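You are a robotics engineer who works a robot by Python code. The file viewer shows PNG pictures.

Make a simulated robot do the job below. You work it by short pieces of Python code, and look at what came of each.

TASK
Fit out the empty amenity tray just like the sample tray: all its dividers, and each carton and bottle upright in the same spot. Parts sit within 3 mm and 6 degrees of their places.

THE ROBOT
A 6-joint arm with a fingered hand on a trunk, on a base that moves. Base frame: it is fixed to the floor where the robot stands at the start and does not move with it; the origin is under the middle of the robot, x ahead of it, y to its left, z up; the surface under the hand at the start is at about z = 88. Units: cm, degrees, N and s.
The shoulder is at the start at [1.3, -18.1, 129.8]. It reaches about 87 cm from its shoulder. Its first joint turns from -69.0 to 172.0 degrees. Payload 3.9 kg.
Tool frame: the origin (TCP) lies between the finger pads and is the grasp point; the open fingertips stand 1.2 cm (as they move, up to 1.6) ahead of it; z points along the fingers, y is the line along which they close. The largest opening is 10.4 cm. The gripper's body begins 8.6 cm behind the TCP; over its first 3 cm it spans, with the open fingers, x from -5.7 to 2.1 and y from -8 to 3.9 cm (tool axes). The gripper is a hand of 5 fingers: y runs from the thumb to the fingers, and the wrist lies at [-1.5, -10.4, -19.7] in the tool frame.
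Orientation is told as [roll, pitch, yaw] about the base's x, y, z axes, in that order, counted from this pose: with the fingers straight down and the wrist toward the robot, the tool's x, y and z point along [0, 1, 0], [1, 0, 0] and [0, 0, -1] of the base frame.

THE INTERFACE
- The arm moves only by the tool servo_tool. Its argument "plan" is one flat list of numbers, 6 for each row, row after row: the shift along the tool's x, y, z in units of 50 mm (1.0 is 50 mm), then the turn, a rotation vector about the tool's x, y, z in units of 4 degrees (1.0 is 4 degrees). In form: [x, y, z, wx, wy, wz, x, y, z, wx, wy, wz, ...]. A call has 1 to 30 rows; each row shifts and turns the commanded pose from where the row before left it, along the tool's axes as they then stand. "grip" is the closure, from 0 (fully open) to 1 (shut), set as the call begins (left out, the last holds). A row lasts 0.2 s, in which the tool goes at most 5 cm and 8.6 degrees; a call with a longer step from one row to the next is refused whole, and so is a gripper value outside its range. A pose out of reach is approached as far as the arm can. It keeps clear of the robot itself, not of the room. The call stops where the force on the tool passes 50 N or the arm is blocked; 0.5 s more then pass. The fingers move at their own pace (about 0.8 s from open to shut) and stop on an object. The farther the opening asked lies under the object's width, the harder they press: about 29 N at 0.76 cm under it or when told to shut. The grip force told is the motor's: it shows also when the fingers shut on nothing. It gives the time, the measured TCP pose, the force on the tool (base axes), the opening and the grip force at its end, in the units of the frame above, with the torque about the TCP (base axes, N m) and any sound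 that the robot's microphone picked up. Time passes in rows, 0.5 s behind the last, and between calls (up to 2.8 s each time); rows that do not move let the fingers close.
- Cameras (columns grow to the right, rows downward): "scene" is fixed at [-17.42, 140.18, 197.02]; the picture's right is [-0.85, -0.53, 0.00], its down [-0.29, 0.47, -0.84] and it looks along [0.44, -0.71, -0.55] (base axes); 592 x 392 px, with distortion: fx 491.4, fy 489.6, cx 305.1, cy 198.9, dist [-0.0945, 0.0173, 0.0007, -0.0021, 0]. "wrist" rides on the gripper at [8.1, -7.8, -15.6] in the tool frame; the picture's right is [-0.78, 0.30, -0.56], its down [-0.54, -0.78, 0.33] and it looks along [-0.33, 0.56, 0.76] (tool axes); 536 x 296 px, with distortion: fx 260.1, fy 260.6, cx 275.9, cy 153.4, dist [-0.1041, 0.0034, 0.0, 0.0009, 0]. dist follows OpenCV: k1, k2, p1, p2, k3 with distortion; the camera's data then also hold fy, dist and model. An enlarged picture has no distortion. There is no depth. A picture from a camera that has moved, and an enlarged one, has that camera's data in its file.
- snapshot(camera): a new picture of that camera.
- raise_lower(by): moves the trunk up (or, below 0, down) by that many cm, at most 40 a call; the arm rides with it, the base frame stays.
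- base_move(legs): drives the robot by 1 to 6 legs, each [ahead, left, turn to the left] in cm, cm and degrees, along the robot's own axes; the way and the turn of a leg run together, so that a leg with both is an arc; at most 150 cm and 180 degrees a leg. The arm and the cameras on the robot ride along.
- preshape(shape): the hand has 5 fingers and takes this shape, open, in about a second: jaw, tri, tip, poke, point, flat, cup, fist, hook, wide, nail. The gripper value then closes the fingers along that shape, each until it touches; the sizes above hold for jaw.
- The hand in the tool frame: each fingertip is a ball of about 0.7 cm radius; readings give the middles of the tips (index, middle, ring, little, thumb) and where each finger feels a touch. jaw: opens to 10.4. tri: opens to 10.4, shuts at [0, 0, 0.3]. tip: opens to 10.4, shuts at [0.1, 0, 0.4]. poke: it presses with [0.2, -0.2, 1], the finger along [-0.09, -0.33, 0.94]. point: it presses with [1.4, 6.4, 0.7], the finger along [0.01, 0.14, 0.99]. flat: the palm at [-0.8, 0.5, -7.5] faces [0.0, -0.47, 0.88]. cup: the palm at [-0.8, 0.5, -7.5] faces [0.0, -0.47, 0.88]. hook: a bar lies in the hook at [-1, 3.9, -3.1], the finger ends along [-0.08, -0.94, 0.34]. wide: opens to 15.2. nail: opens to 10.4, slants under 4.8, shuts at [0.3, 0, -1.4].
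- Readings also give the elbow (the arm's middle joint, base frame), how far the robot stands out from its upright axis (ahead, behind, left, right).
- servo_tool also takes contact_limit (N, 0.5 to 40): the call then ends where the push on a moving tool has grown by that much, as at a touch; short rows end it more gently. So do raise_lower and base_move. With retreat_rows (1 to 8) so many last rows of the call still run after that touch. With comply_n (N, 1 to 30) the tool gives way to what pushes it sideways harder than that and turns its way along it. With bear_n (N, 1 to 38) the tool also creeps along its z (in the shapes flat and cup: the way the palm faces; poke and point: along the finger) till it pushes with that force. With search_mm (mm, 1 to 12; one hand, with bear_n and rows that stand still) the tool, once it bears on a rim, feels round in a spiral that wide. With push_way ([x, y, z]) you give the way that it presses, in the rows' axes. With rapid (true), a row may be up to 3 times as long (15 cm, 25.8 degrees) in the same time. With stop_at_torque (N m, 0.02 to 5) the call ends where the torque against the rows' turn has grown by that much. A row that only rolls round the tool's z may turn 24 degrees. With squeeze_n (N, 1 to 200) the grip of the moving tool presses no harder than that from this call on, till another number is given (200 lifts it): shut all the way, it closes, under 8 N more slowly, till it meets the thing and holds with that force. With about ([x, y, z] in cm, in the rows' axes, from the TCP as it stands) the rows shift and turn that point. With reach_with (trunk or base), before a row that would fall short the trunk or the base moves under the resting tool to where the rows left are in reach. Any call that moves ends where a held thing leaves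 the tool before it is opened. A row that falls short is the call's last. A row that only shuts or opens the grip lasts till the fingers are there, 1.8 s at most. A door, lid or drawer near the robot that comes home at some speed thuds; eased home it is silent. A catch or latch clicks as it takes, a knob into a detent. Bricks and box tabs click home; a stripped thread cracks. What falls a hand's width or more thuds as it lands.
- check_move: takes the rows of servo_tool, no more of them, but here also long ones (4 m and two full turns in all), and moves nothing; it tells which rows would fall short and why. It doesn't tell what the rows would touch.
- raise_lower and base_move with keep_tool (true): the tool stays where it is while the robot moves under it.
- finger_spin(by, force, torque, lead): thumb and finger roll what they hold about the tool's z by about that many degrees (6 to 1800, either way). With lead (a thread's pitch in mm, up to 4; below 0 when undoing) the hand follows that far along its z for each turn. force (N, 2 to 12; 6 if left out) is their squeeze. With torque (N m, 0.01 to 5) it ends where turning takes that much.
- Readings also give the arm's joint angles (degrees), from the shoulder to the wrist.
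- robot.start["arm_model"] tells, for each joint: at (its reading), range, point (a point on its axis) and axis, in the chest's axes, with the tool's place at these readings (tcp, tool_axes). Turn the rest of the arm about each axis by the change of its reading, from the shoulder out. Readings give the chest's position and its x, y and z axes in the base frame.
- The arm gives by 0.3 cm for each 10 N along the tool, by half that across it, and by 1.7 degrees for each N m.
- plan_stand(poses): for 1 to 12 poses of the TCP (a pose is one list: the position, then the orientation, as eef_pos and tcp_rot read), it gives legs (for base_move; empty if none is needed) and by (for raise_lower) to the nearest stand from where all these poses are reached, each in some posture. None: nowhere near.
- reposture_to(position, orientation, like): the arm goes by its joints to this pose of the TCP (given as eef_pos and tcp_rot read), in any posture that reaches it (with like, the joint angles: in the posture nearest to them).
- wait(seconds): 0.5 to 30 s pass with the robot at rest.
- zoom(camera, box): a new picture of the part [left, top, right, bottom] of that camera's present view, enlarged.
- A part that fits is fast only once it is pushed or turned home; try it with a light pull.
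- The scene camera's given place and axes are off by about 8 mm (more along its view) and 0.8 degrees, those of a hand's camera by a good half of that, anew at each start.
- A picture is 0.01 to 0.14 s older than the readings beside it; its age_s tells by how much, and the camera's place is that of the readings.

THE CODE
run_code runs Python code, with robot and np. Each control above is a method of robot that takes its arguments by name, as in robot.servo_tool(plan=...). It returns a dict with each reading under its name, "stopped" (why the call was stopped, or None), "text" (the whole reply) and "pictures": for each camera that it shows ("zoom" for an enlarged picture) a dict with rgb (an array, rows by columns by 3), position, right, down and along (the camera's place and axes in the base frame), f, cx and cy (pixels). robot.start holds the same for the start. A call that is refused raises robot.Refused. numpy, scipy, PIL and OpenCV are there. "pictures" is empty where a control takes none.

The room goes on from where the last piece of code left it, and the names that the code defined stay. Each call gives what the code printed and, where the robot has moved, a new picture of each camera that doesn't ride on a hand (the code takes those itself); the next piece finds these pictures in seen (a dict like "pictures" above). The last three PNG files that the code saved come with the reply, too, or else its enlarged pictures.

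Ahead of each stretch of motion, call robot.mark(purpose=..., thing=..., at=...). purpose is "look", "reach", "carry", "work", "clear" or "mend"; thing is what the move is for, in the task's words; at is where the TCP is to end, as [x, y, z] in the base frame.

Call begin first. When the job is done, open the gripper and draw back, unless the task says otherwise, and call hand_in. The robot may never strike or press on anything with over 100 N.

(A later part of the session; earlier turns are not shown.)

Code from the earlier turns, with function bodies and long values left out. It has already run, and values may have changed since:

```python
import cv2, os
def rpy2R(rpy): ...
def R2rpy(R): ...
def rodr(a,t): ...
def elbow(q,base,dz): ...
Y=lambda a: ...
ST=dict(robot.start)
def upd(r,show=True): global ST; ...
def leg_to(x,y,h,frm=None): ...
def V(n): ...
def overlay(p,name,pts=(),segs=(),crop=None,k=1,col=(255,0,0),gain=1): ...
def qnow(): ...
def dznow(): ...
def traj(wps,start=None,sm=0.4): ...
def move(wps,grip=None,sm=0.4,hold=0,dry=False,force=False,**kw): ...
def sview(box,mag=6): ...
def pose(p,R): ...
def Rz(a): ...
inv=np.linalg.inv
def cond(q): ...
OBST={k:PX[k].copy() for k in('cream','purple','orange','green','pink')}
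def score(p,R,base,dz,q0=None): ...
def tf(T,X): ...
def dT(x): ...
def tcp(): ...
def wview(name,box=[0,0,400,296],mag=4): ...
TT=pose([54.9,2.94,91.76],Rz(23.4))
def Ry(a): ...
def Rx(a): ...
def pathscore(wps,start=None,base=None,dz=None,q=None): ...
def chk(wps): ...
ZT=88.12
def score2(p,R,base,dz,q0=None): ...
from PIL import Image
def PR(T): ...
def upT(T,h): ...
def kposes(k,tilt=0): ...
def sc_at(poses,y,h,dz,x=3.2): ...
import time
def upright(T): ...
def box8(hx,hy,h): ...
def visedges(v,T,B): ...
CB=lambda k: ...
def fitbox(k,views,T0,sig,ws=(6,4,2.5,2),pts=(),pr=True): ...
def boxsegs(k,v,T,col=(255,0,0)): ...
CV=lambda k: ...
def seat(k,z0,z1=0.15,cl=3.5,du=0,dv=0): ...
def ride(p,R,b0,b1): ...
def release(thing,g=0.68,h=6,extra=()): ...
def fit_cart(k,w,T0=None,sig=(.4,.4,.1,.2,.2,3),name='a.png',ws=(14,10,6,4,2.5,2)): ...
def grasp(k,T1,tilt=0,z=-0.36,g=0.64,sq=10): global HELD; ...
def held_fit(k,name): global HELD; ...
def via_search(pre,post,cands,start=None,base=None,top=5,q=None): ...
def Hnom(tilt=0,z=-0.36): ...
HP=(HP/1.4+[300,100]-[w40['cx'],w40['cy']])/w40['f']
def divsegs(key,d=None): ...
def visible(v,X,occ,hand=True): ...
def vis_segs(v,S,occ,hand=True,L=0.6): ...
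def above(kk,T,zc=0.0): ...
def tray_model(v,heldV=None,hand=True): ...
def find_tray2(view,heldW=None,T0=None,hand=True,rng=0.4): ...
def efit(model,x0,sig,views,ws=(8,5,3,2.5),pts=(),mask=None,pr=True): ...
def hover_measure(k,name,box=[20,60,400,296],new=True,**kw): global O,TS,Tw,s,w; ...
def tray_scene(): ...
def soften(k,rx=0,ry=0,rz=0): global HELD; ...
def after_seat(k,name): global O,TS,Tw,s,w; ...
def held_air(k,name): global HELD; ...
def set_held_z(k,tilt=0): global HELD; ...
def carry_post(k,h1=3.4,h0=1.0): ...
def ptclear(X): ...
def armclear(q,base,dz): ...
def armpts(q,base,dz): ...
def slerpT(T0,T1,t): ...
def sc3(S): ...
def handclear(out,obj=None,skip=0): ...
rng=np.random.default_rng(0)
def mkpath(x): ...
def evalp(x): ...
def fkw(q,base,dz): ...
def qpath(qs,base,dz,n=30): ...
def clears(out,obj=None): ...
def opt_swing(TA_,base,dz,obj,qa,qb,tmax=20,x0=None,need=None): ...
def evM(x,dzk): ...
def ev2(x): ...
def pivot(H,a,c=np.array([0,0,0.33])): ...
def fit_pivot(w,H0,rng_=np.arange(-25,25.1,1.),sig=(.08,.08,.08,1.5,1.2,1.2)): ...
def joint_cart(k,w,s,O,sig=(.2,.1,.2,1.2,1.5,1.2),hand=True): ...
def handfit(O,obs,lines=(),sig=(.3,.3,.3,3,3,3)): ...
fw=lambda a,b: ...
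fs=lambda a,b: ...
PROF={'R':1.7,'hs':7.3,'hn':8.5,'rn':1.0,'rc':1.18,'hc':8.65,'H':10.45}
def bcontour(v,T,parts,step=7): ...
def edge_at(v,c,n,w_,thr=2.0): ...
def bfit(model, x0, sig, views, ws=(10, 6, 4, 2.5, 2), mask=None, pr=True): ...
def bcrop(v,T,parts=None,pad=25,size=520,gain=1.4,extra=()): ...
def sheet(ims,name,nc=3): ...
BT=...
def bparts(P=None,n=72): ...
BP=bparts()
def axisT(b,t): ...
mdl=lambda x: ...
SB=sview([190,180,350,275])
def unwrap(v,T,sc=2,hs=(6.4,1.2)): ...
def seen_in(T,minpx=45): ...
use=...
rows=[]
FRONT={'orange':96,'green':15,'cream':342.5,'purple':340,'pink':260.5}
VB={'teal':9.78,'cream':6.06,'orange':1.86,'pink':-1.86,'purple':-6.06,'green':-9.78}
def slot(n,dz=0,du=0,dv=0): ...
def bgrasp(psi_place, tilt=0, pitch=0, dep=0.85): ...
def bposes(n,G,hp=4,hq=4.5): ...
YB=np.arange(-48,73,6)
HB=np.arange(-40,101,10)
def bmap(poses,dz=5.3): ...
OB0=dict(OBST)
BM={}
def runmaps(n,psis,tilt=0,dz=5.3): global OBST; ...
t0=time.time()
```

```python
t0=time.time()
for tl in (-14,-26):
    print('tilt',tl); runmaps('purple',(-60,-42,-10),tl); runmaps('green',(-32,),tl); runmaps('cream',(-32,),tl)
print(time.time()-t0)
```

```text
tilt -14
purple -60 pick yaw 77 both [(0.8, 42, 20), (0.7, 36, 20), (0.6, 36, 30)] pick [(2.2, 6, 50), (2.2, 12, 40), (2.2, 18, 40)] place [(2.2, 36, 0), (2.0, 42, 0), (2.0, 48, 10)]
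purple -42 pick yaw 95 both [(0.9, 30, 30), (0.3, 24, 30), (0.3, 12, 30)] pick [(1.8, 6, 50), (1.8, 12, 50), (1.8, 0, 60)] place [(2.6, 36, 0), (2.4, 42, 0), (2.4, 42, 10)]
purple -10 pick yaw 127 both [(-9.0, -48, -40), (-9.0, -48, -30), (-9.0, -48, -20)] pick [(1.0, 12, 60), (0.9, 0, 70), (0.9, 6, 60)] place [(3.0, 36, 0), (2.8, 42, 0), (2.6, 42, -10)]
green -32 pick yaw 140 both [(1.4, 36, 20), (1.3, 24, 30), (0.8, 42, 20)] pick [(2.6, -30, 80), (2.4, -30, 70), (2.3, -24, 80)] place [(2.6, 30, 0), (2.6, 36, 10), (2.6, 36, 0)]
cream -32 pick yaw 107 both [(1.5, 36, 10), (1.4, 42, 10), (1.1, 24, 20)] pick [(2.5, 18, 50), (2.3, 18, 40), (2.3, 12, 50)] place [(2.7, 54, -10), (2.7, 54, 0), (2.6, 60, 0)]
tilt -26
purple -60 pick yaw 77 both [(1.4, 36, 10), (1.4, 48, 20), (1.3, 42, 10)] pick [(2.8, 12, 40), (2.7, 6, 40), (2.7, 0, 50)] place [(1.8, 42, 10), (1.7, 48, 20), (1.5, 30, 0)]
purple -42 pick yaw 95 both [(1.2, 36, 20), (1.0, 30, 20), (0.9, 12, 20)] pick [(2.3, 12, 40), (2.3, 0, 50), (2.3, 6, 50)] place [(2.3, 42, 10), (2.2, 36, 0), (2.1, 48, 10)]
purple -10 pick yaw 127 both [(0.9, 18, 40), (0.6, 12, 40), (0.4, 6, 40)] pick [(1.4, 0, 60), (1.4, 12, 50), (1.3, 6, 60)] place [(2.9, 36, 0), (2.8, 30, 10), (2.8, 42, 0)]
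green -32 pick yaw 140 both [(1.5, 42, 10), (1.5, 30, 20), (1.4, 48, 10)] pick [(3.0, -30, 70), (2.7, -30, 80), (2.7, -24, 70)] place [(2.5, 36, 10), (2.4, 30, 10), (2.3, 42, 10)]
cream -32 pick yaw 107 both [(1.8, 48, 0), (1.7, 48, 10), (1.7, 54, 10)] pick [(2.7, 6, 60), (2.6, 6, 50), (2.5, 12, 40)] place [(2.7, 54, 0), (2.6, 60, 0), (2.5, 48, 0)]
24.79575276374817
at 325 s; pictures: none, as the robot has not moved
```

```python
t0=time.time()
for tl,dz_,pss in ((0,5.3,(-57,)),(0,-6,(-57,-40)),(-20,5.3,(-40,-20)),(-20,-6,(-40,-20,0)),(-34,5.3,(-20,0)),(-34,-6,(-20,0,20))):
    print('tilt',tl,'dz',dz_); runmaps('pink',pss,tl,dz_)
print(time.time()-t0)
```

```text
tilt 0 dz 5.3
pink -57 pick yaw 0 both [(-9.0, -48, -40), (-9.0, -48, -30), (-9.0, -48, -20)] pick [(-9.0, -48, -40), (-9.0, -48, -30), (-9.0, -48, -20)] place [(2.7, 48, 0), (2.4, 48, -10), (2.4, 42, 0)]
tilt 0 dz -6
pink -57 pick yaw 0 both [(-9.0, -48, -40), (-9.0, -48, -30), (-9.0, -48, -20)] pick [(-9.0, -48, -40), (-9.0, -48, -30), (-9.0, -48, -20)] place [(1.9, 60, 0), (1.8, 54, -10), (1.7, 48, -20)]
pink -40 pick yaw 17 both [(-9.0, -48, -40), (-9.0, -48, -30), (-9.0, -48, -20)] pick [(-9.0, -48, -40), (-9.0, -48, -30), (-9.0, -48, -20)] place [(2.2, 54, 0), (2.1, 54, -10), (1.9, 48, -20)]
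tilt -20 dz 5.3
pink -40 pick yaw 17 both [(-9.0, -48, -40), (-9.0, -48, -30), (-9.0, -48, -20)] pick [(-9.0, -48, -40), (-9.0, -48, -30), (-9.0, -48, -20)] place [(2.4, 48, 0), (2.4, 42, 0), (2.3, 48, 10)]
pink -20 pick yaw 37 both [(-9.0, -48, -40), (-9.0, -48, -30), (-9.0, -48, -20)] pick [(-9.0, -48, -40), (-9.0, -48, -30), (-9.0, -48, -20)] place [(2.8, 48, 0), (2.7, 42, 0), (2.5, 42, 10)]
tilt -20 dz -6
pink -40 pick yaw 17 both [(-9.0, -48, -40), (-9.0, -48, -30), (-9.0, -48, -20)] pick [(-9.0, -48, -40), (-9.0, -48, -30), (-9.0, -48, -20)] place [(1.7, 54, -10), (1.6, 60, 0), (1.5, 60, 10)]
pink -20 pick yaw 37 both [(-9.0, -48, -40), (-9.0, -48, -30), (-9.0, -48, -20)] pick [(-9.0, -48, -40), (-9.0, -48, -30), (-9.0, -48, -20)] place [(2.0, 54, -20), (1.9, 60, -10), (1.9, 60, 0)]
pink 0 pick yaw 57 both [(-9.0, -48, -40), (-9.0, -48, -30), (-9.0, -48, -20)] pick [(-9.0, -48, -40), (-9.0, -48, -30), (-9.0, -48, -20)] place [(2.3, 54, 0), (2.2, 48, 0), (2.2, 54, -20)]
tilt -34 dz 5.3
pink -20 pick yaw 37 both [(-9.0, -48, -40), (-9.0, -48, -30), (-9.0, -48, -20)] pick [(0.1, 30, 80), (-9.0, 60, 60), (-9.0, 60, 70)] place [(2.2, 54, 0), (2.2, 54, 10), (2.2, 48, -10)]
pink 0 pick yaw 57 both [(-9.0, -48, -40), (-9.0, -48, -30), (-9.0, -48, -20)] pick [(0.3, 24, 80), (0.2, 30, 80), (0.2, 18, 90)] place [(2.6, 54, 0), (2.6, 48, -10), (2.5, 60, 0)]
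tilt -34 dz -6
pink -20 pick yaw 37 both [(-9.0, -48, -40), (-9.0, -48, -30), (-9.0, -48, -20)] pick [(0.7, 36, 60), (0.7, 24, 70), (0.6, 42, 60)] place [(1.9, 60, -10), (1.8, 66, 0), (1.8, 54, -20)]
pink 0 pick yaw 57 both [(-9.0, -48, -40), (-9.0, -48, -30), (-9.0, -48, -20)] pick [(0.7, 30, 60), (0.7, 18, 70), (0.6, 36, 60)] place [(2.1, 54, -20), (2.0, 66, 0), (2.0, 60, -10)]
pink 20 pick yaw 77 both [(-9.0, -48, -40), (-9.0, -48, -30), (-9.0, -48, -20)] pick [(0.4, 24, 70), (0.3, 12, 80), (0.2, 30, 70)] place [(2.6, 54, -20), (2.5, 60, -10), (2.5, 54, -10)]
27.02057957649231
at 325 s; pictures: none, as the robot has not moved
```

```python
def fingers(op=0.4):
    S=[]
    for x_,y_,sg in ((0.88,1.58,1),(-0.88,1.58,1),(0,-1.88,-1)):
        for o_,u_,r_ in ((0,0,.7),(.22,.5,.72),(.45,1,.76),(.95,2,.92),(1.5,3.2,.92),(2,4.3,1.05)): S.append([x_,y_+sg*(op+o_),0.35-u_,r_])
    return np.array(S)
def bdist(X,Tb):
    L=tf(inv(Tb),X); r_=np.hypot(L[:,0],L[:,1]); h=L[:,2]
    return np.minimum(np.hypot(np.maximum(0,r_-1.19),np.maximum(0,h-10.48)),np.hypot(np.maximum(0,r_-1.72),np.maximum(0,h-7.9)))
def nclear(n,G,nb,op=0.4):
    F=fingers(op); X=tf(slot(n)@G,F[:,:3]); return min([float((bdist(X,slot(m))-F[:,3]).min()) for m in nb]+[9])
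PS=list(range(-60,101,10)); print('                    ',PS)
for n,m in (('purple','green'),('green','purple'),('purple','pink'),('pink','purple')):
    for tl in (0,-14,-26,-36): print(n,'by',m,tl,[round(nclear(n,bgrasp(ps,tl),[m]),1) for ps in PS])
```

```text
[-60, -50, -40, -30, -20, -10, 0, 10, 20, 30, 40, 50, 60, 70, 80, 90, 100]
purple by green 0 [-0.6, -0.6, -0.6, -0.5, -0.1, 0.3, 0.7, 1.1, 1.5, 1.8, 1.9, 1.5, 1.1, 0.6, 0.2, -0.3, -0.6]
purple by green -14 [-0.4, -0.5, -0.5, -0.2, 0.0, 0.4, 0.7, 1.1, 1.5, 1.9, 1.9, 1.5, 1.1, 0.7, 0.3, -0.1, -0.5]
purple by green -26 [-0.4, -0.5, -0.4, -0.2, 0.1, 0.4, 0.8, 1.2, 1.5, 1.9, 1.9, 1.5, 1.1, 0.7, 0.3, -0.0, -0.3]
purple by green -36 [-0.4, -0.4, -0.3, -0.1, 0.2, 0.5, 0.9, 1.2, 1.6, 2.0, 1.9, 1.5, 1.1, 0.7, 0.3, -0.0, -0.3]
green by purple 0 [-0.6, -0.5, -0.1, 0.3, 0.8, 1.2, 1.6, 2.0, 1.7, 1.3, 1.0, 0.6, 0.2, -0.2, -0.6, -0.6, -0.6]
green by purple -14 [-0.6, -0.6, -0.4, 0.1, 0.5, 1.0, 1.4, 1.9, 1.7, 1.4, 0.9, 0.4, -0.0, -0.5, -0.8, -0.8, -0.8]
green by purple -26 [-0.7, -0.7, -0.6, -0.1, 0.3, 0.7, 1.2, 1.7, 1.7, 1.2, 0.7, 0.2, -0.3, -0.6, -0.8, -0.8, -0.7]
green by purple -36 [-0.8, -0.8, -0.7, -0.3, -0.0, 0.4, 0.9, 1.4, 1.6, 1.0, 0.5, -0.1, -0.6, -0.7, -0.8, -0.8, -0.7]
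purple by pink 0 [-0.4, -0.1, 0.2, 0.7, 1.1, 1.6, 2.0, 2.4, 2.1, 1.7, 1.4, 1.0, 0.6, 0.2, -0.2, -0.3, -0.3]
purple by pink -14 [-0.4, -0.3, 0.0, 0.4, 0.9, 1.3, 1.8, 2.3, 2.1, 1.7, 1.2, 0.8, 0.3, -0.1, -0.4, -0.5, -0.3]
purple by pink -26 [-0.5, -0.4, -0.2, 0.1, 0.5, 0.9, 1.4, 2.0, 2.0, 1.5, 0.9, 0.4, -0.1, -0.4, -0.5, -0.5, -0.3]
purple by pink -36 [-0.5, -0.5, -0.3, -0.1, 0.1, 0.6, 1.1, 1.7, 1.9, 1.3, 0.7, 0.1, -0.5, -0.7, -0.7, -0.7, -0.6]
pink by purple 0 [-0.2, -0.3, -0.3, -0.1, 0.3, 0.7, 1.1, 1.5, 1.9, 2.2, 2.3, 1.9, 1.4, 1.0, 0.5, 0.1, -0.2]
pink by purple -14 [-0.1, -0.2, -0.1, 0.2, 0.5, 0.8, 1.1, 1.5, 1.9, 2.3, 2.3, 1.9, 1.5, 1.1, 0.7, 0.3, -0.1]
pink by purple -26 [-0.1, -0.0, 0.1, 0.3, 0.5, 0.8, 1.2, 1.6, 1.9, 2.3, 2.3, 1.9, 1.5, 1.1, 0.7, 0.4, 0.0]
pink by purple -36 [-0.0, 0.0, 0.2, 0.4, 0.6, 0.9, 1.3, 1.6, 2.0, 2.4, 2.3, 1.9, 1.5, 1.1, 0.7, 0.4, 0.1]
at 325 s; pictures: none, as the robot has not moved
```

```python
YB=np.arange(18,67,4); HB=np.arange(-15,41,5)
def teal_grasp(tilt,dep=0.85,psi=None):
    Tb=BT['teal']; ax=Tb[:3,2]; y_=np.cross([0,0,1.],ax); y_/=np.linalg.norm(y_); z_=-ax; R0=np.stack([np.cross(y_,z_),y_,z_],1)
    R_=Tb[:3,:3].T@R0@Ry(tilt); return pose(np.array([0,0,PROF['H']-dep])-R_@[0,-0.04,0.35],R_)
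def pm(M,thr=0.5):
    print('    '+' '.join(f'{int(h):4d}' for h in HB))
    for i,y in enumerate(YB):
        if (M[i]>thr).any(): print(f'{int(y):3d} '+' '.join(f'{m:4.1f}' if m>0.2 else '   .' for m in M[i]))
OBST={k_:v_ for k_,v_ in OB0.items() if k_ in('pink',)}; FM={}; t0=time.time()
for n,opts in (('purple',[(-60,-20),(-45,-20)]),('green',[(-20,-14),(-18,-24)]),('cream',[(-20,-14),(-18,-24)]),('orange',[(55,0),(52,12)])):
    for ps,tl in opts:
        pk,pl=bposes(n,bgrasp(ps,tl)); M=np.minimum(bmap(pk),bmap(pl)); FM[n,ps,tl]=M; print(n,ps,tl); pm(M,0.7)
G=teal_grasp(-30); pk,pl=bposes('teal',G); print(R2rpy(pk[0][1]).round(0),pk[0][0],R2rpy(pl[0][1]).round(0)); M=np.minimum(bmap(pk),bmap(pl)); pm(M); OBST=dict(OB0); print(time.time()-t0)
```

```text
purple -60 -20
     -15  -10   -5    0    5   10   15   20   25   30   35   40
 18    .    .    .    .    .  0.7  0.6    .    .    .    .    .
 22    .    .    .    .    .  1.0  0.6  0.2    .    .    .    .
 26    .    .    .    .    .  1.0  0.7  0.3    .    .    .    .
 30    .    .    .    .    .  1.2  0.8  0.4    .    .    .    .
 34    .    .    .    .    .  1.1  0.9  0.6    .    .  0.4    .
 38    .    .    .    .    .  0.8  1.2  0.8  0.5  0.4    .    .
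 42    .    .    .    .    .  0.3  1.1  1.1  0.9  0.8    .    .
 46    .    .    .    .    .    .  0.6  1.1  1.3  0.5    .    .
 50    .    .    .    .    .    .    .  0.5  0.9    .    .    .
purple -45 -20
     -15  -10   -5    0    5   10   15   20   25   30   35   40
 18    .    .    .    .    .    .    .  0.8  0.4    .    .    .
 22    .    .    .    .    .    .  0.6  0.8  0.4    .    .    .
 26    .    .    .    .    .    .  0.7  0.8  0.4    .    .    .
 30    .    .    .    .    .    .  0.6  0.9  0.5  0.3  0.6    .
 34    .    .    .    .    .    .  0.4  1.1  0.8  0.8    .    .
 38    .    .    .    .    .    .    .  0.8  1.1  0.6    .    .
 42    .    .    .    .    .    .    .    .  0.9    .    .    .
green -20 -14
     -15  -10   -5    0    5   10   15   20   25   30   35   40
 42    .    .    .    .    .    .    .  1.0    .    .    .    .
 46    .    .    .    .    .    .    .  0.7    .    .    .    .
green -18 -24
     -15  -10   -5    0    5   10   15   20   25   30   35   40
 18    .    .    .    .    .    .    .    .    .  0.7  1.0  0.4
 22    .    .    .    .    .    .    .    .  0.4  1.4  0.9    .
 26    .    .    .    .    .    .    .    .  1.2  1.2    .    .
 30    .    .    .    .    .    .    .  0.7  1.4  0.5    .    .
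 34    .    .    .    .    .    .    .  1.3  0.9    .    .    .
 38    .    .    .    .    .    .  0.5  1.3    .    .    .    .
 42    .    .    .    .    .    .  0.9  0.9    .    .    .    .
 46    .    .    .    .    .    .  1.2  0.4    .    .    .    .
 50    .    .    .    .    .    .  1.2    .    .    .    .    .
 54    .    .    .    .    .    .  1.0    .    .    .    .    .
 58    .    .    .    .    .    .  0.9    .    .    .    .    .
cream -20 -14
     -15  -10   -5    0    5   10   15   20   25   30   35   40
 18    .    .    .    .    .    .    .    .    .  0.9  0.5    .
 22    .    .    .    .    .    .    .    .  1.1  0.7  0.3    .
 26    .    .    .    .    .    .    .  1.0  1.0  0.6  0.3  0.5
 30    .    .    .    .    .    .  0.8  1.2  0.9  0.6  0.6    .
 34    .    .    .    .    .  0.3  1.2  1.1  1.0  0.7    .    .
 38    .    .    .    .    .  0.8  1.0  0.9  0.9    .    .    .
 42    .    .    .    .    .  0.9  0.8  0.7    .    .    .    .
 46    .    .    .    .    .  0.8  0.6  0.6    .    .    .    .
cream -18 -24
     -15  -10   -5    0    5   10   15   20   25   30   35   40
 18    .    .    .    .    .    .    .  0.3  0.6  1.1  0.6    .
 22    .    .    .    .    .    .  0.3  0.6  1.0  0.9  0.4    .
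 26    .    .    .    .    .  0.4  0.7  1.1  1.2  0.7    .    .
 30    .    .    .    .  0.5  0.8  1.2  1.4  1.0  0.5    .  0.3
 34    .    .    .    .  1.0  1.4  1.5  1.3  0.9  0.6  0.5    .
 38    .    .    .  0.3  1.2  1.4  1.3  1.3  1.0  0.7    .    .
 42    .    .    .  0.6  1.3  1.2  1.2  1.3  1.0    .    .    .
 46    .    .    .  0.6  1.2  1.0  1.1  1.3    .    .    .    .
 50    .    .    .  0.4  1.0  0.9  1.0  0.8    .    .    .    .
 54    .    .    .    .  0.9  0.8  0.9    .    .    .    .    .
 58    .    .    .    .  0.6  0.8  0.9    .    .    .    .    .
 62    .    .    .    .    .  0.7  0.6    .    .    .    .    .
orange 55 0
     -15  -10   -5    0    5   10   15   20   25   30   35   40
 50    .    .    .    .  0.3  0.9  0.6    .    .    .    .    .
 54    .    .    .    .  0.7  0.9  0.5  0.2    .    .    .    .
orange 52 12
     -15  -10   -5    0    5   10   15   20   25   30   35   40
 46    .    .    .    .    .    .  0.5  0.9    .    .    .    .
 50    .    .    .    .    .  0.6  0.8  0.8  0.5    .    .    .
[26.  0. -4.] [55.25 15.33 95.33] [-30.   0. -58.]
     -15  -10   -5    0    5   10   15   20   25   30   35   40
 30    .    .    .    .  0.5  0.2    .    .    .    .    .    .
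 34    .    .    .  0.6  0.6  0.3    .    .    .    .    .    .
 38    .    .  0.5  1.0  0.7  0.3    .    .    .    .    .    .
 42    .  0.5  0.9  1.1  0.7  0.4    .    .    .    .    .    .
 46  0.5  0.9  1.4  1.2  0.9  0.5    .    .    .    .    .    .
 50  0.9  1.3  1.7  1.4  1.0  0.6    .    .    .    .    .    .
 54  1.3  1.8  1.9  1.6  1.2  0.8    .    .    .    .    .    .
 58  1.3  1.7  2.0  1.8  1.4  1.0    .    .    .    .    .    .
 62  0.9  1.4  1.6  1.7  1.5  1.1    .    .    .    .    .    .
 66    .  0.6  1.0  1.2  1.3  1.1  0.5    .    .    .    .    .
13.071569919586182
at 325 s; pictures: none, as the robot has not moved
```

```python
t0=time.time(); res=[]; OBST={k_:v_ for k_,v_ in OB0.items() if k_!='pink'}
for ps in (-25,-10,5):
  for tl,pt in ((-24,-12),(-32,-12),(-32,0)):
    pk,pl=bposes('pink',bgrasp(ps,tl,pt),hp=3.5)
    for dz in (1,-5):
        rr=sorted([(round(float(sc_at(pk,y,h,dz,3.3)),2),y,h) for y in range(6,37,5) for h in range(55,91,5)],reverse=True)
        print(ps,tl,pt,dz,rr[:4])
print(time.time()-t0)
YB=np.arange(10,39,4); HB=np.arange(15,51,5); OBST={}
for n,ps,tl in (('purple',-22,-24),('green',-18,-24)):
    pk,pl=bposes(n,bgrasp(ps,tl)); print(n); pm(np.minimum(bmap(pk),bmap(pl)),0.6)
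for ps,tl,pt in ((-10,-32,-12),(-25,-32,-12)): print('pink place',ps); pm(bmap(bposes('pink',bgrasp(ps,tl,pt))[1]),0.6)
OBST=dict(OB0)
```

```text
-25 -24 -12 1 [(0.85, 31, 65), (0.85, 26, 65), (0.81, 26, 70), (0.81, 21, 70)]
-25 -24 -12 -5 [(1.04, 31, 60), (1.02, 26, 60), (1.01, 26, 65), (0.99, 21, 65)]
-25 -32 -12 1 [(1.04, 31, 65), (1.0, 26, 65), (0.99, 36, 60), (0.99, 31, 60)]
-25 -32 -12 -5 [(1.12, 26, 65), (1.11, 21, 65), (1.08, 21, 70), (1.04, 31, 55)]
-25 -32 0 1 [(0.47, 31, 70), (0.46, 36, 70), (0.44, 26, 75), (0.3, 36, 65)]
-25 -32 0 -5 [(0.65, 31, 65), (0.63, 36, 65), (0.62, 26, 70), (0.54, 31, 70)]
-10 -24 -12 1 [(0.7, 21, 70), (0.68, 26, 65), (0.64, 16, 75), (0.62, 31, 65)]
-10 -24 -12 -5 [(0.9, 21, 65), (0.88, 26, 60), (0.85, 16, 70), (0.82, 31, 60)]
-10 -32 -12 1 [(0.96, 26, 65), (0.94, 21, 70), (0.92, 21, 65), (0.91, 31, 60)]
-10 -32 -12 -5 [(1.2, 26, 60), (1.18, 21, 65), (1.15, 31, 55), (1.14, 21, 60)]
-10 -32 0 1 [(0.58, 26, 70), (0.52, 21, 75), (0.51, 31, 65), (0.5, 36, 65)]
-10 -32 0 -5 [(0.73, 26, 65), (0.71, 31, 65), (0.69, 21, 70), (0.67, 31, 60)]
5 -24 -12 1 [(0.29, 16, 80), (0.27, 21, 80), (0.24, 16, 85), (0.18, 26, 75)]
5 -24 -12 -5 [(0.46, 16, 70), (0.44, 26, 65), (0.44, 16, 75), (0.39, 21, 65)]
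5 -32 -12 1 [(0.68, 21, 70), (0.66, 26, 65), (0.63, 21, 65), (0.63, 16, 75)]
5 -32 -12 -5 [(0.92, 21, 65), (0.9, 26, 60), (0.88, 21, 60), (0.88, 16, 70)]
5 -32 0 1 [(0.44, 26, 70), (0.38, 16, 80), (0.25, 36, 70), (0.19, 36, 75)]
5 -32 0 -5 [(0.62, 26, 65), (0.62, 21, 70), (0.55, 16, 75), (0.54, 31, 65)]
7.60780930519104
purple
      15   20   25   30   35   40   45   50
 14    .    .    .  0.8  0.5    .    .    .
 18    .    .    .  0.8  0.5  0.2    .    .
 22    .    .  0.3  0.9  0.6    .    .    .
 26    .    .  0.3  1.0  0.7    .    .    .
 30    .    .    .  0.8    .    .    .    .
green
      15   20   25   30   35   40   45   50
 14    .    .    .    .  0.8  0.6    .    .
 18    .    .    .  0.7  1.0  0.4    .    .
 22    .    .  0.4  1.4  0.9    .    .    .
 26    .    .  1.2  1.2    .    .    .    .
 30    .  0.7  1.4  0.5    .    .    .    .
 34    .  1.3  0.9    .    .    .    .    .
 38  0.5  1.3    .    .    .    .    .    .
pink place -10
      15   20   25   30   35   40   45   50
 10    .    .    .  0.5  1.0  1.6  1.2  0.6
 14    .    .  0.5  1.0  1.6  1.6  1.0  0.4
 18    .  0.5  1.0  1.6  1.9  1.4  0.8  0.3
 22  0.6  1.0  1.7  2.3  1.8  1.2  0.5    .
 26  1.2  1.8  2.5  2.2  1.6  0.6    .    .
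 30  1.9  2.6  2.3  1.7  0.7    .    .    .
 34  2.7  2.4  1.8  0.9    .    .    .    .
 38  2.6  2.1  1.2    .    .    .    .    .
pink place -25
      15   20   25   30   35   40   45   50
 10    .  0.7  1.0  1.2  1.4  0.9  0.3    .
 14  0.6  0.8  1.1  1.5  1.3  0.7    .    .
 18  0.8  1.0  1.4  1.6  1.1  0.5    .    .
 22  1.1  1.4  1.9  1.5  1.0  0.4    .    .
 26  1.5  1.9  1.9  1.4  0.8  0.3    .    .
 30  2.0  2.4  1.9  1.3  0.8  0.5    .    .
 34  2.6  2.4  1.9  1.4  0.8    .    .    .
 38  2.9  2.4  2.0  1.1    .    .    .    .
at 325 s; pictures: none, as the robot has not moved
```

```python
n='pink'; G=bgrasp(-15,-30,-7,dep=1.05); A=BT[n]@G; print(A[:3,3].round(1),R2rpy(A[:3,:3]).round(0),tf(G,fingers(0)[[0,6,12],:3]).round(2))
for dz in (-2,-5): print(dz,sorted([(round(float(sc_at([PR(A),PR(upT(A,3.5))],y,h,dz,3.3)),2),y,h) for y in range(19,32,3) for h in range(58,73,3)],reverse=True)[:6])
HANDP=np.array([[8.1,-7.8,-15.6],[0.9,2.6,0.3],[-0.9,2.6,0.3],[0,-2.9,0.2],[1,4.6,-4],[0,-4.8,-4],[-5,3,-7],[-3.5,-0.7,-6.2],[1.5,2,-9],[1.5,-6,-9],[-1.5,-6,-14]]); HANDR=np.array([2.6,.7,.7,.7,1.1,1.3,1,1,1.5,1.5,4])
ST.pop('_T',None); p,R=tcp(); b0=ST['robot x, y, heading']; dz0=dznow(); b1=[3.3,25,64]; Hh=upT(A,3.3+10.3)
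def ev2(x):
    bb=[3.0,x[6],x[7]]; M=(x[:3],rpy2R(x[3:6])); q=qnow(); S=[]
    for t in (0.33,0.66,1):
        b=np.array(b0)*(1-t)+np.array(bb)*t; s_,q=score(p,R,b,dz0,q); S.append(s_)
    out=traj([M+(22,42)])[1]
    for o in out[::2]+out[-1:]:
        s_,q=score(*o,bb,dz0,q); S.append(s_)
        if s_[0]<-50: return -9,None
    for t in (.2,.4,.6,.8,1):
        b=np.array(bb)*(1-t)+np.array(b1)*t; s_,q=score(*M,b,dz0,q); S.append(s_)
        if s_[0]<-50: return -5+t,None
    o2=traj([PR(Hh)+(22,42)],M)[1]
    for o in o2[::2]+o2[-1:]:
        s_,q=score(*o,b1,dz0,q); S.append(s_)
        if s_[0]<-50: return -3,None
    S=np.array(S).min(0); hc=min(handclear(out),handclear(o2)); L=np.linalg.norm(M[0]-p)+np.linalg.norm(M[0]-Hh[:3,3])
    return min(S[0]/8,S[1]/3.3,S[2]/4,hc/2.5,1)-0.01*(len(out)+len(o2))-0.005*L,(S.round(1),round(hc,1),len(out),len(o2))
t0=time.time(); cand=[]
while time.time()-t0<10:
    t=rng.uniform(.3,.8); x=np.r_[p*(1-t)+Hh[:3,3]*t+rng.normal(size=3)*[2,3,1],rng.uniform(-30,-5),rng.uniform(-10,5),rng.uniform(20,45),rng.uniform(-22,0),rng.uniform(55,72)]; cand.append((ev2(x),x))
cand.sort(key=lambda c:-c[0][0]); (bs,bi),x2=cand[0]
while time.time()-t0<25:
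    x=x2+rng.normal(size=8)*[1.5,1.5,1,3,3,4,2,2]*rng.choice([.4,1]); e=ev2(x)
    if e[0]>bs: (bs,bi),x2=e,x
print(len(cand),bs,bi,x2.round(1))
```

```text
[95.9 28.2 97.9] [-30.  -7.  42.] [[-1.78  0.43  9.19]
 [-0.74  1.56 10.06]
 [ 1.43 -1.13  9.21]]
-2 [(0.92, 28, 64), (0.91, 25, 67), (0.89, 31, 61), (0.89, 25, 64), (0.88, 22, 70), (0.87, 28, 61)]
-5 [(0.99, 28, 61), (0.98, 25, 64), (0.96, 31, 61), (0.96, 22, 67), (0.95, 31, 58), (0.95, 28, 64)]
312 -4 None [ 84.1  28.2 109.7 -26.8  -8.   40.9  -6.5  68.3]
at 325 s; pictures: none, as the robot has not moved
```

```python
for M in [(np.array([84,28,109.7]),rpy2R([-27,-8,41])),(np.array([84,30,103.5]),rpy2R([-27,-8,41])),(np.array([80,32,103.5]),rpy2R([-20,-8,35])),PR(Hh)]:
    print(M[0])
    for y,h in ((-12,70),(-5,68),(5,67),(15,66),(25,64)):
        s_,q=score2(*M,[3,y,h],dz0); print('  ',y,h,round(s_,2),q.round(0),round(cond(q),1),round(armclear(q,[3,y,h],dz0),1))
q=qnow()
for y,h in ((-35,72),(-28,72),(-21,70),(-14,66),(-8,62),(-8,55)):
    s_,q=score(p,R,[3,y,h],dz0,q); print(y,h,np.round(s_,1),q.round(0),elbow(q,[3,y,h],dz0).round(0))
```

```text
[ 84.   28.  109.7]
   -12 70 -9 [ 78.  24.  -1. -33. -37.  17.] 0.8 19.9
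   -5 68 1.33 [ 57.  28.  39. -16. -56.   6.] 5.3 17.2
   5 67 2.08 [ 36.  40.  67.   1. -67.   5.] 8.3 13.1
   15 66 1.32 [ 11.  60.  84.  19. -65.  19.] 5.3 15.3
   25 64 -9 [-21.  87.  94.  38. -47.  42.] 1.1 17.7
[ 84.   30.  103.5]
   -12 70 -9 [ 74.  22.  -4. -33. -30.  20.] 1.2 14.0
   -5 68 -9 [ 68.  25.   5. -32. -35.  20.] 0.0 12.9
   5 67 1.98 [ 37.  34.  57.  -6. -57.   8.] 7.9 11.1
   15 66 1.94 [ 16.  49.  75.   9. -59.  15.] 7.8 11.6
   25 64 0.64 [-15.  72.  85.  22. -46.  39.] 2.5 13.3
[ 80.   32.  103.5]
   -12 70 -9 [ 74.  19.  -3. -34. -35.  31.] 1.1 14.0
   -5 68 1.04 [ 56.  22.  31. -21. -51.  21.] 4.1 13.4
   5 67 2.25 [ 35.  32.  64.  -5. -65.  17.] 9.0 10.1
   15 66 1.97 [ 14.  48.  83.  10. -67.  25.] 7.9 11.2
   25 64 -9 [-23.  79.  94.  24. -49.  57.] 0.6 13.8
[ 95.92  28.17 111.46]
   -12 70 -9 [ 81.  28.  -5. -20. -25.  -3.] 1.7 21.5
   -5 68 -9 [ 81.  30.  -4. -18. -27.  -7.] 1.7 22.0
   5 67 -9 [ 79.  36.   1. -12. -31. -14.] 1.3 22.6
   15 66 0.36 [ 64.  45.  21.   3. -42. -19.] 1.4 20.9
   25 64 0.97 [ 41.  56.  45.  23. -50. -18.] 3.9 15.6
-35 72 [26.5 12.4 14.7] [ 35.   3.  81. -23. -88.  42.] [ 29. -20. 110.]
-28 72 [20.4 11.6 11.6] [ 24.   8.  98. -18. -95.  40.] [ 30. -18. 107.]
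-21 70 [16.3  9.4  9.7] [ 15.  13. 111. -13. -99.  40.] [ 31. -18. 105.]
-14 66 [14.6  7.4  8.8] [   8.   16.  121.   -9. -100.   40.] [ 31. -17. 104.]
-8 62 [14.8  5.9  8.7] [   1.   21.  128.   -3. -100.   42.] [ 32. -18. 104.]
-8 55 [16.5  8.   9.2] [ 10.   5. 122. -13. -98.  26.] [ 26. -12. 103.]
at 325 s; pictures: none, as the robot has not moved
```

```python
b1=[3.2,23,66]; bb=[3.0,-9,63]
M=ride(*PR(Hh),b1,bb); print(M[0].round(1),R2rpy(M[1]).round(0))
q=qnow(); K=[]
for t in np.linspace(0,1,8):
    b=np.array(b0)*(1-t)+np.array(bb)*t; s_,q=score(p,R,b,dz0,q); K.append(s_)
print(np.array(K).min(0).round(1))
cands=[[]]+[[(np.array([x,y,z]),rpy2R([-18,-4,32]),22,42)] for x,y,z in ((74,8,105),(74,12,104),(78,8,107))]
res=via_search([],[M+(22,42)],cands,(p,R),bb,q=q)
for r_ in res: print(handclear(traj(r_[3]+[M+(22,42)],(p,R))[1]))
print(handclear([ride(*M,bb,np.array(bb)*(1-t)+np.array(b1)*t) for t in np.linspace(0,1,12)]))
print([np.round(score(*PR(T),b1,-5,np.array([40,55,45,25,-50,-18.]))[0],1) for T in (A,upT(A,3.3))])
```

```text
[ 95.9  -8.7 111.5] [-30.  -7.  39.]
[14.6  6.   8.7]
(0.97, 14, [15.2, 3.9, 8.7]) [([74, 8, 105], [-18.0, -4.0, 32.0])]
(0.97, 14, [15.1, 3.9, 8.7]) [([78, 8, 107], [-18.0, -4.0, 32.0])]
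(0.97, 15, [15.3, 3.9, 8.7]) [([74, 12, 104], [-18.0, -4.0, 32.0])]
(-9.9, 5, [-99.0, 0.0, 0.0]) []
4.219286054170114
4.396363983717657
3.8863978045160517
4.518038690505257
4.855472766965709
[array([41. ,  3.8,  5.1]), array([44.6,  3.9,  6.2])]
at 325 s; pictures: none, as the robot has not moved
```

```python
robot.mark(purpose="reach",thing="pink bottle",at=list(map(float,A[:3,3])))
r=upd(robot.base_move(legs=[leg_to(*bb)],keep_tool=True)); bb=ST['robot x, y, heading']
M=ride(*PR(Hh),b1,bb); wps=[(np.array([78,8,107.]),rpy2R([-18,-4,32]),22,42),M+(22,42)]
c=chk(wps); print(c,pathscore(wps),handclear(traj(wps)[1])); assert c.startswith('every') and handclear(traj(wps)[1])>3
r=move(wps,grip=0.5)
r=upd(robot.base_move(legs=[leg_to(*b1)]))
wview('W73',[0,0,420,296]); w=V('W73')
x=bfit(lambda x:([BT[n]@dT(np.r_[x,0,0,0])],BP),np.zeros(3),[.4,.4,.1],[w],ws=(20,12,8,5,3,2)); T1=BT[n]@dT(np.r_[x,0,0,0]); print(T1[:3,3].round(2))
Image.fromarray(bcrop(w,T1,BP,pad=60,size=700)).save('a.png'); overlay(w,'b.png',gain=1.3,k=0.7)
```

```text
stop None t 332.1 p [52.13, 11.16, 103.39] rot [0.6, -1.2, 24.4] F [-0.8, 0.1, -0.1] M [0.02, -0.02, 0.0] gap 3.27 gf 0.2
   q [2.6, 20.2, 0.0, 127.8, -4.9, -101.0, 41.5] base [2.56, -8.37, 63.8] trunk [-45.3, 0.4] {}
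every row is in reach (array([15.7,  3.9,  9. ]), 14) 4.406928425420536
rows 14 min margin 16 at 0, max dq 9, lowest elbow [ 34.01 -18.58 105.59] end q [ 39.  57.  47.  23. -50. -15.]
stop None t 336.0 p [95.38, -6.68, 111.19] rot [-30.0, -6.6, 39.6] F [-0.1, -1.0, 0.0] M [-0.02, 0.02, 0.02] gap 5.11 gf 0.1
   q [36.9, 57.1, 0.0, 50.5, 21.6, -52.5, -12.3] base [2.56, -8.38, 63.8] trunk [-45.3, 0.4] {}
   err [-0.03  0.08 -0.27] [-0.26  0.31 -0.3 ]
stop None t 338.6 p [96.27, 27.53, 111.33] rot [-30.0, -6.8, 41.8] F [-0.4, 0.2, -0.3] M [0.04, 0.01, 0.04] gap 5.11 gf 0.1
   q [37.1, 57.2, 0.0, 50.2, 21.8, -52.4, -12.6] base [3.67, 22.57, 65.4] trunk [-45.3, 0.4] {}
bfit [(100, 0.56, 0.85)]
[95.72 27.74 88.25]
at 339 s; pictures: scene, a.png, b.png
```

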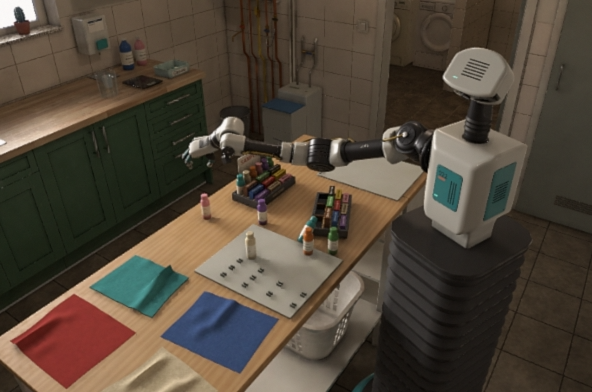

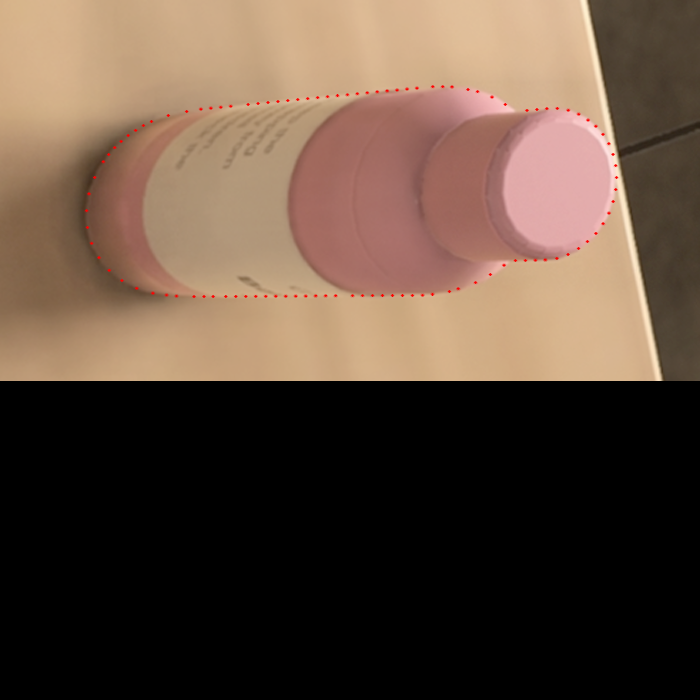

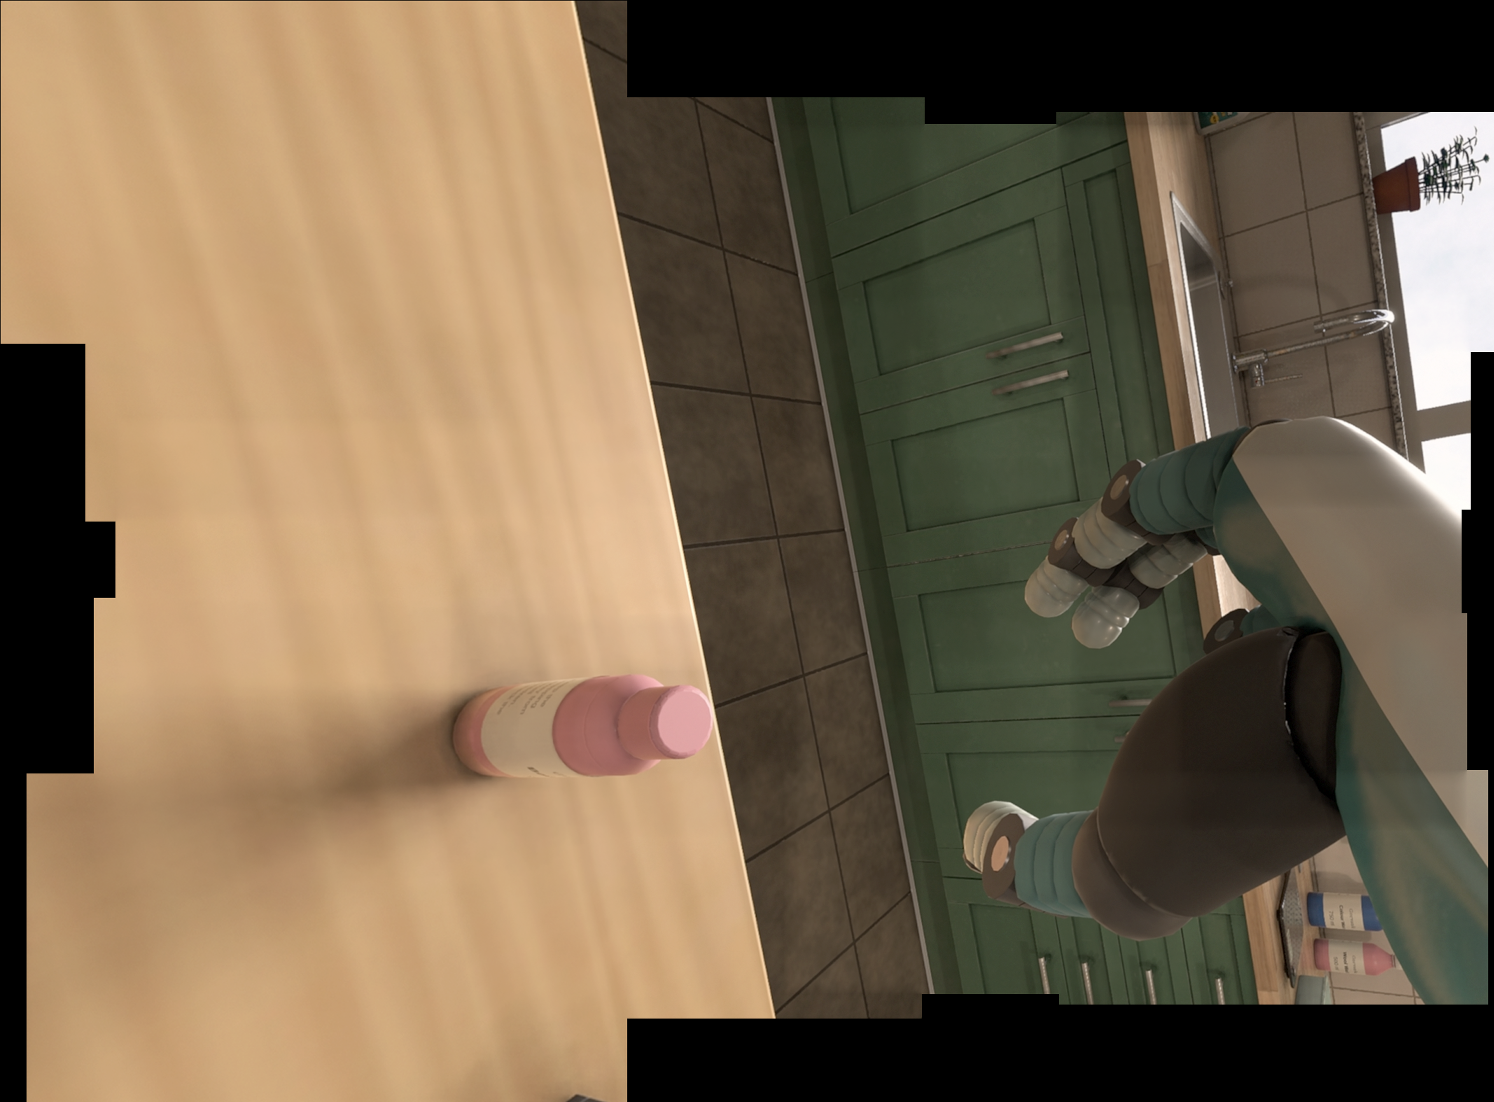

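```python
r=upd(robot.raise_lower(by=-10.0)); print(dznow())
def fit_bottle(n,name,T0=None,box=[60,60,400,296],sbox=None):
    global w
    wview(name,box); w=V(name); T0=BT[n] if T0 is None else T0
    x=bfit(lambda x:([pose(x,np.eye(3))@T0],BP),np.zeros(3),[.4,.4,.08],[w],ws=(20,12,8,5,3,2)); T1=pose(x,np.eye(3))@T0
    print('wrist: d',x.round(2),'at',T1[:3,3].round(2),'pic-eef',(ST['_T'][:3,3]-ST['eef_pos']).round(2)); ims=[bcrop(w,T1,BP,pad=90,size=700)]
    Image.fromarray(ims[0]).save('a.png'); return T1
T1=fit_bottle(n,'W74',T1); print(tf(inv(pose(*tcp()))@T1,[0,0,10.48]).round(2),ST['fingertips'])
```

```text
stop None t 340.5 p [96.18, 27.77, 101.49] rot [-30.0, -6.8, 41.8] F [0.3, -1.2, -0.7] M [-0.02, -0.06, 0.01] gap 5.11 gf 0.0
   q [34.7, 59.3, 0.0, 53.7, 24.2, -53.0, -10.3] base [3.67, 22.57, 65.4] trunk [-35.3, 10.4] {}
-4.7
bfit [(135, 0.78, 0.64)]
wrist: d [ 0.03  0.08 -0.04] at [95.75 27.81 88.21] pic-eef [ 0.01 -0.23  0.1 ]
[ 1.86 -0.48  2.23] [[0.96, 3.28, 0.44], [-0.89, 3.28, 0.44], [-2.55, -0.74, -5.45], [-3.74, -0.79, -6.14], [0.04, -3.35, 0.3]]
at 340 s; pictures: scene, a.png
```

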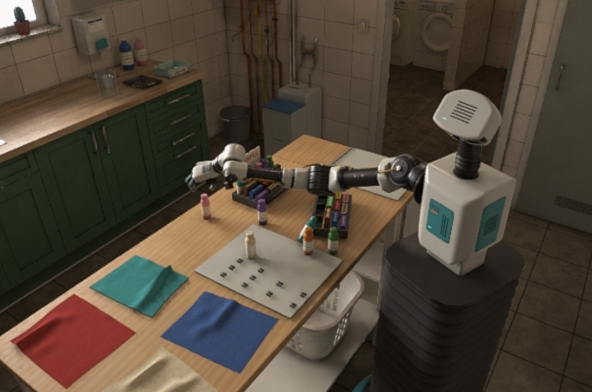

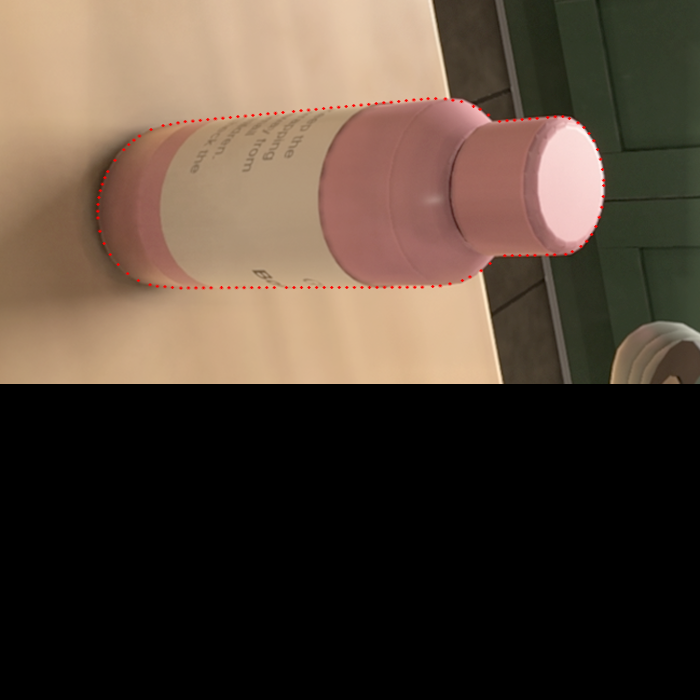

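```python
T1[2,3]=0.5*(T1[2,3]+ZT+ST['_T'][2,3]-ST['eef_pos'][2]); A=T1@G
r=move([PR(A)+(6,)],grip=0.56); print(r.get('touch'))
T2=fit_bottle(n,'W75',T1); Tt=pose(*tcp()); print('cap point in tool',tf(inv(Tt)@T2,[0,0,10.48-1.05]).round(2),'tips in bottle',tf(inv(T2)@Tt,np.array(ST['fingertips'])[[0,1,4]]).round(2))
s=sview([160,160,259,226]); overlay(s,'b.png',gain=1.4,k=2,pts=[np.r_[X,0.7] for X in tf(Tt,np.array(ST['fingertips'])[[0,1,4]])]+[np.r_[tf(T2,[0,0,9.6]),1.19]])
```

```text
rows 6 min margin 37 at 5, max dq 7, lowest elbow [ 50.75  16.97 111.4 ] end q [ 35.  55.  47.  22. -47. -12.]
stop None t 342.1 p [95.8, 28.25, 97.78] rot [-30.2, -7.2, 42.3] F [-0.1, 0.3, -0.5] M [-0.02, -0.01, -0.02] gap 4.62 gf 0.1
   q [30.7, 57.5, 0.0, 53.0, 23.2, -48.4, -7.7] base [3.67, 22.57, 65.4] trunk [-35.3, 10.4] {}
   err [ 0.16  0.31 -0.17] [-0.01 -0.28  0.18]
None
bfit [(155, 0.65, 0.75)]
wrist: d [ 0.04  0.09 -0.03] at [95.79 27.91 88.19] pic-eef [-0.09 -0.18  0.04]
cap point in tool [-0.05 -0.08  0.26] tips in bottle [[-2.93  1.35  9.29]
 [-1.82  2.5  10.06]
 [ 2.25 -1.86  8.97]]
at 342 s; pictures: scene, a.png, b.png
```

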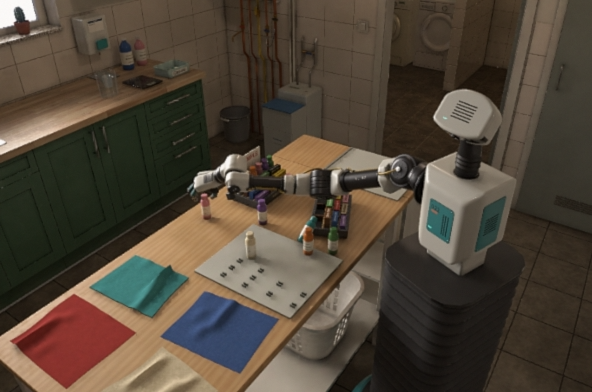

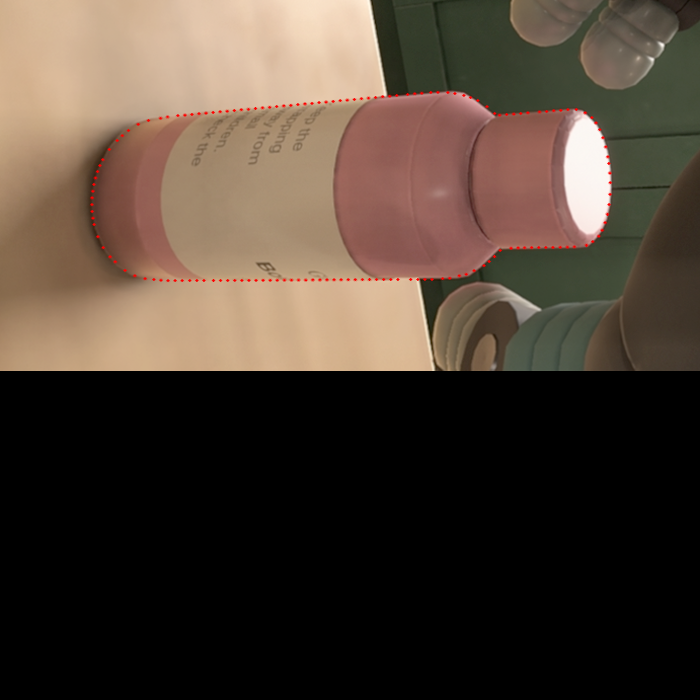

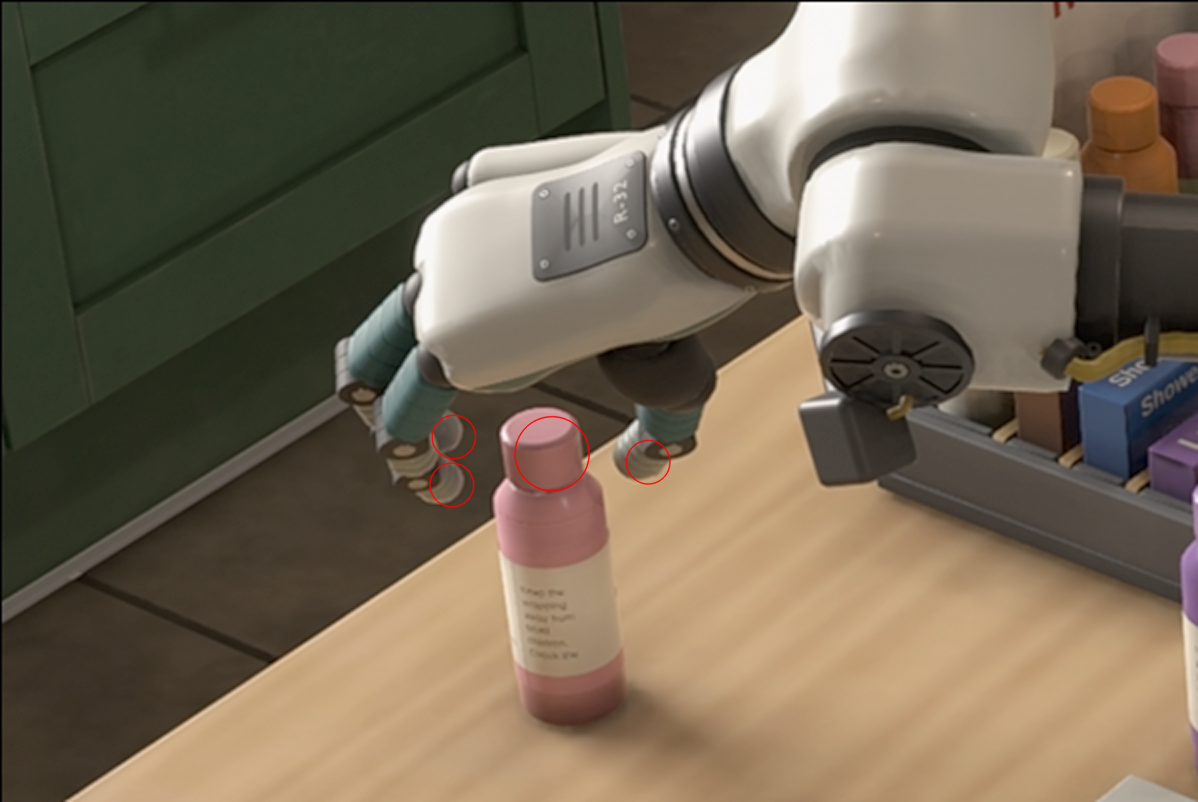

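```python
r=upd(robot.servo_tool(plan=[0]*12,grip=1.0,squeeze_n=12)); print(r['fingertips'])
def fit_bheld(H0,name,sig=(.15,.15,.1,4,4),box=[60,60,400,296],cap=9.45):
    global w
    wview(name,box); w=V(name); Tt=pose(*tcp()); C=pose([0,0,cap],np.eye(3)); mk=lambda x:H0@C@dT(np.r_[x,0])@inv(C)
    hp=(HP*w['f']+[w['cx'],w['cy']]).astype(np.float32)[5:]; mask=lambda v_,c:cv2.pointPolygonTest(hp,(float(c[0]),float(c[1])),True)>-3
    x=bfit(lambda x:([Tt@mk(x)],BP),np.zeros(5),sig,[w],ws=(24,14,8,5,3,2),mask=mask); H=mk(x); print('held d',x.round(2),'cap in tool',tf(H,[0,0,cap]).round(2),'axis',(Tt@H)[:3,2].round(3))
    Image.fromarray(bcrop(w,Tt@H,BP,pad=90,size=700)).save('a.png'); return H
HELD=fit_bheld(inv(Tt)@T2,'W76')
```

```text
stop None t 344.2 p [95.7, 28.2, 97.73] rot [-30.1, -7.1, 42.4] F [-0.7, 0.4, 1.0] M [-0.03, -0.02, 0.01] gap 1.7 gf 9.3
   q [30.8, 57.4, 0.0, 52.8, 23.2, -48.3, -7.8] base [3.67, 22.57, 65.4] trunk [-35.3, 10.4] {'touch': [[0.73, 0.8, 0.52], [-0.87, 0.97, 0.18], None, None, [0.0, -1.22, 0.32]]}
[[0.9, 1.17, 0.38], [-0.89, 1.48, 0.39], [-2.49, -0.78, -6.23], [-3.63, -0.74, -6.75], [-0.04, -1.81, 0.3]]
bfit [(112, 0.52, 0.79)]
held d [ 0.03  0.06 -0.04 -0.    0.45] cap in tool [-0.1  -0.07  0.31] axis [-0.   -0.01  1.  ]
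at 344 s; pictures: scene, a.png
```

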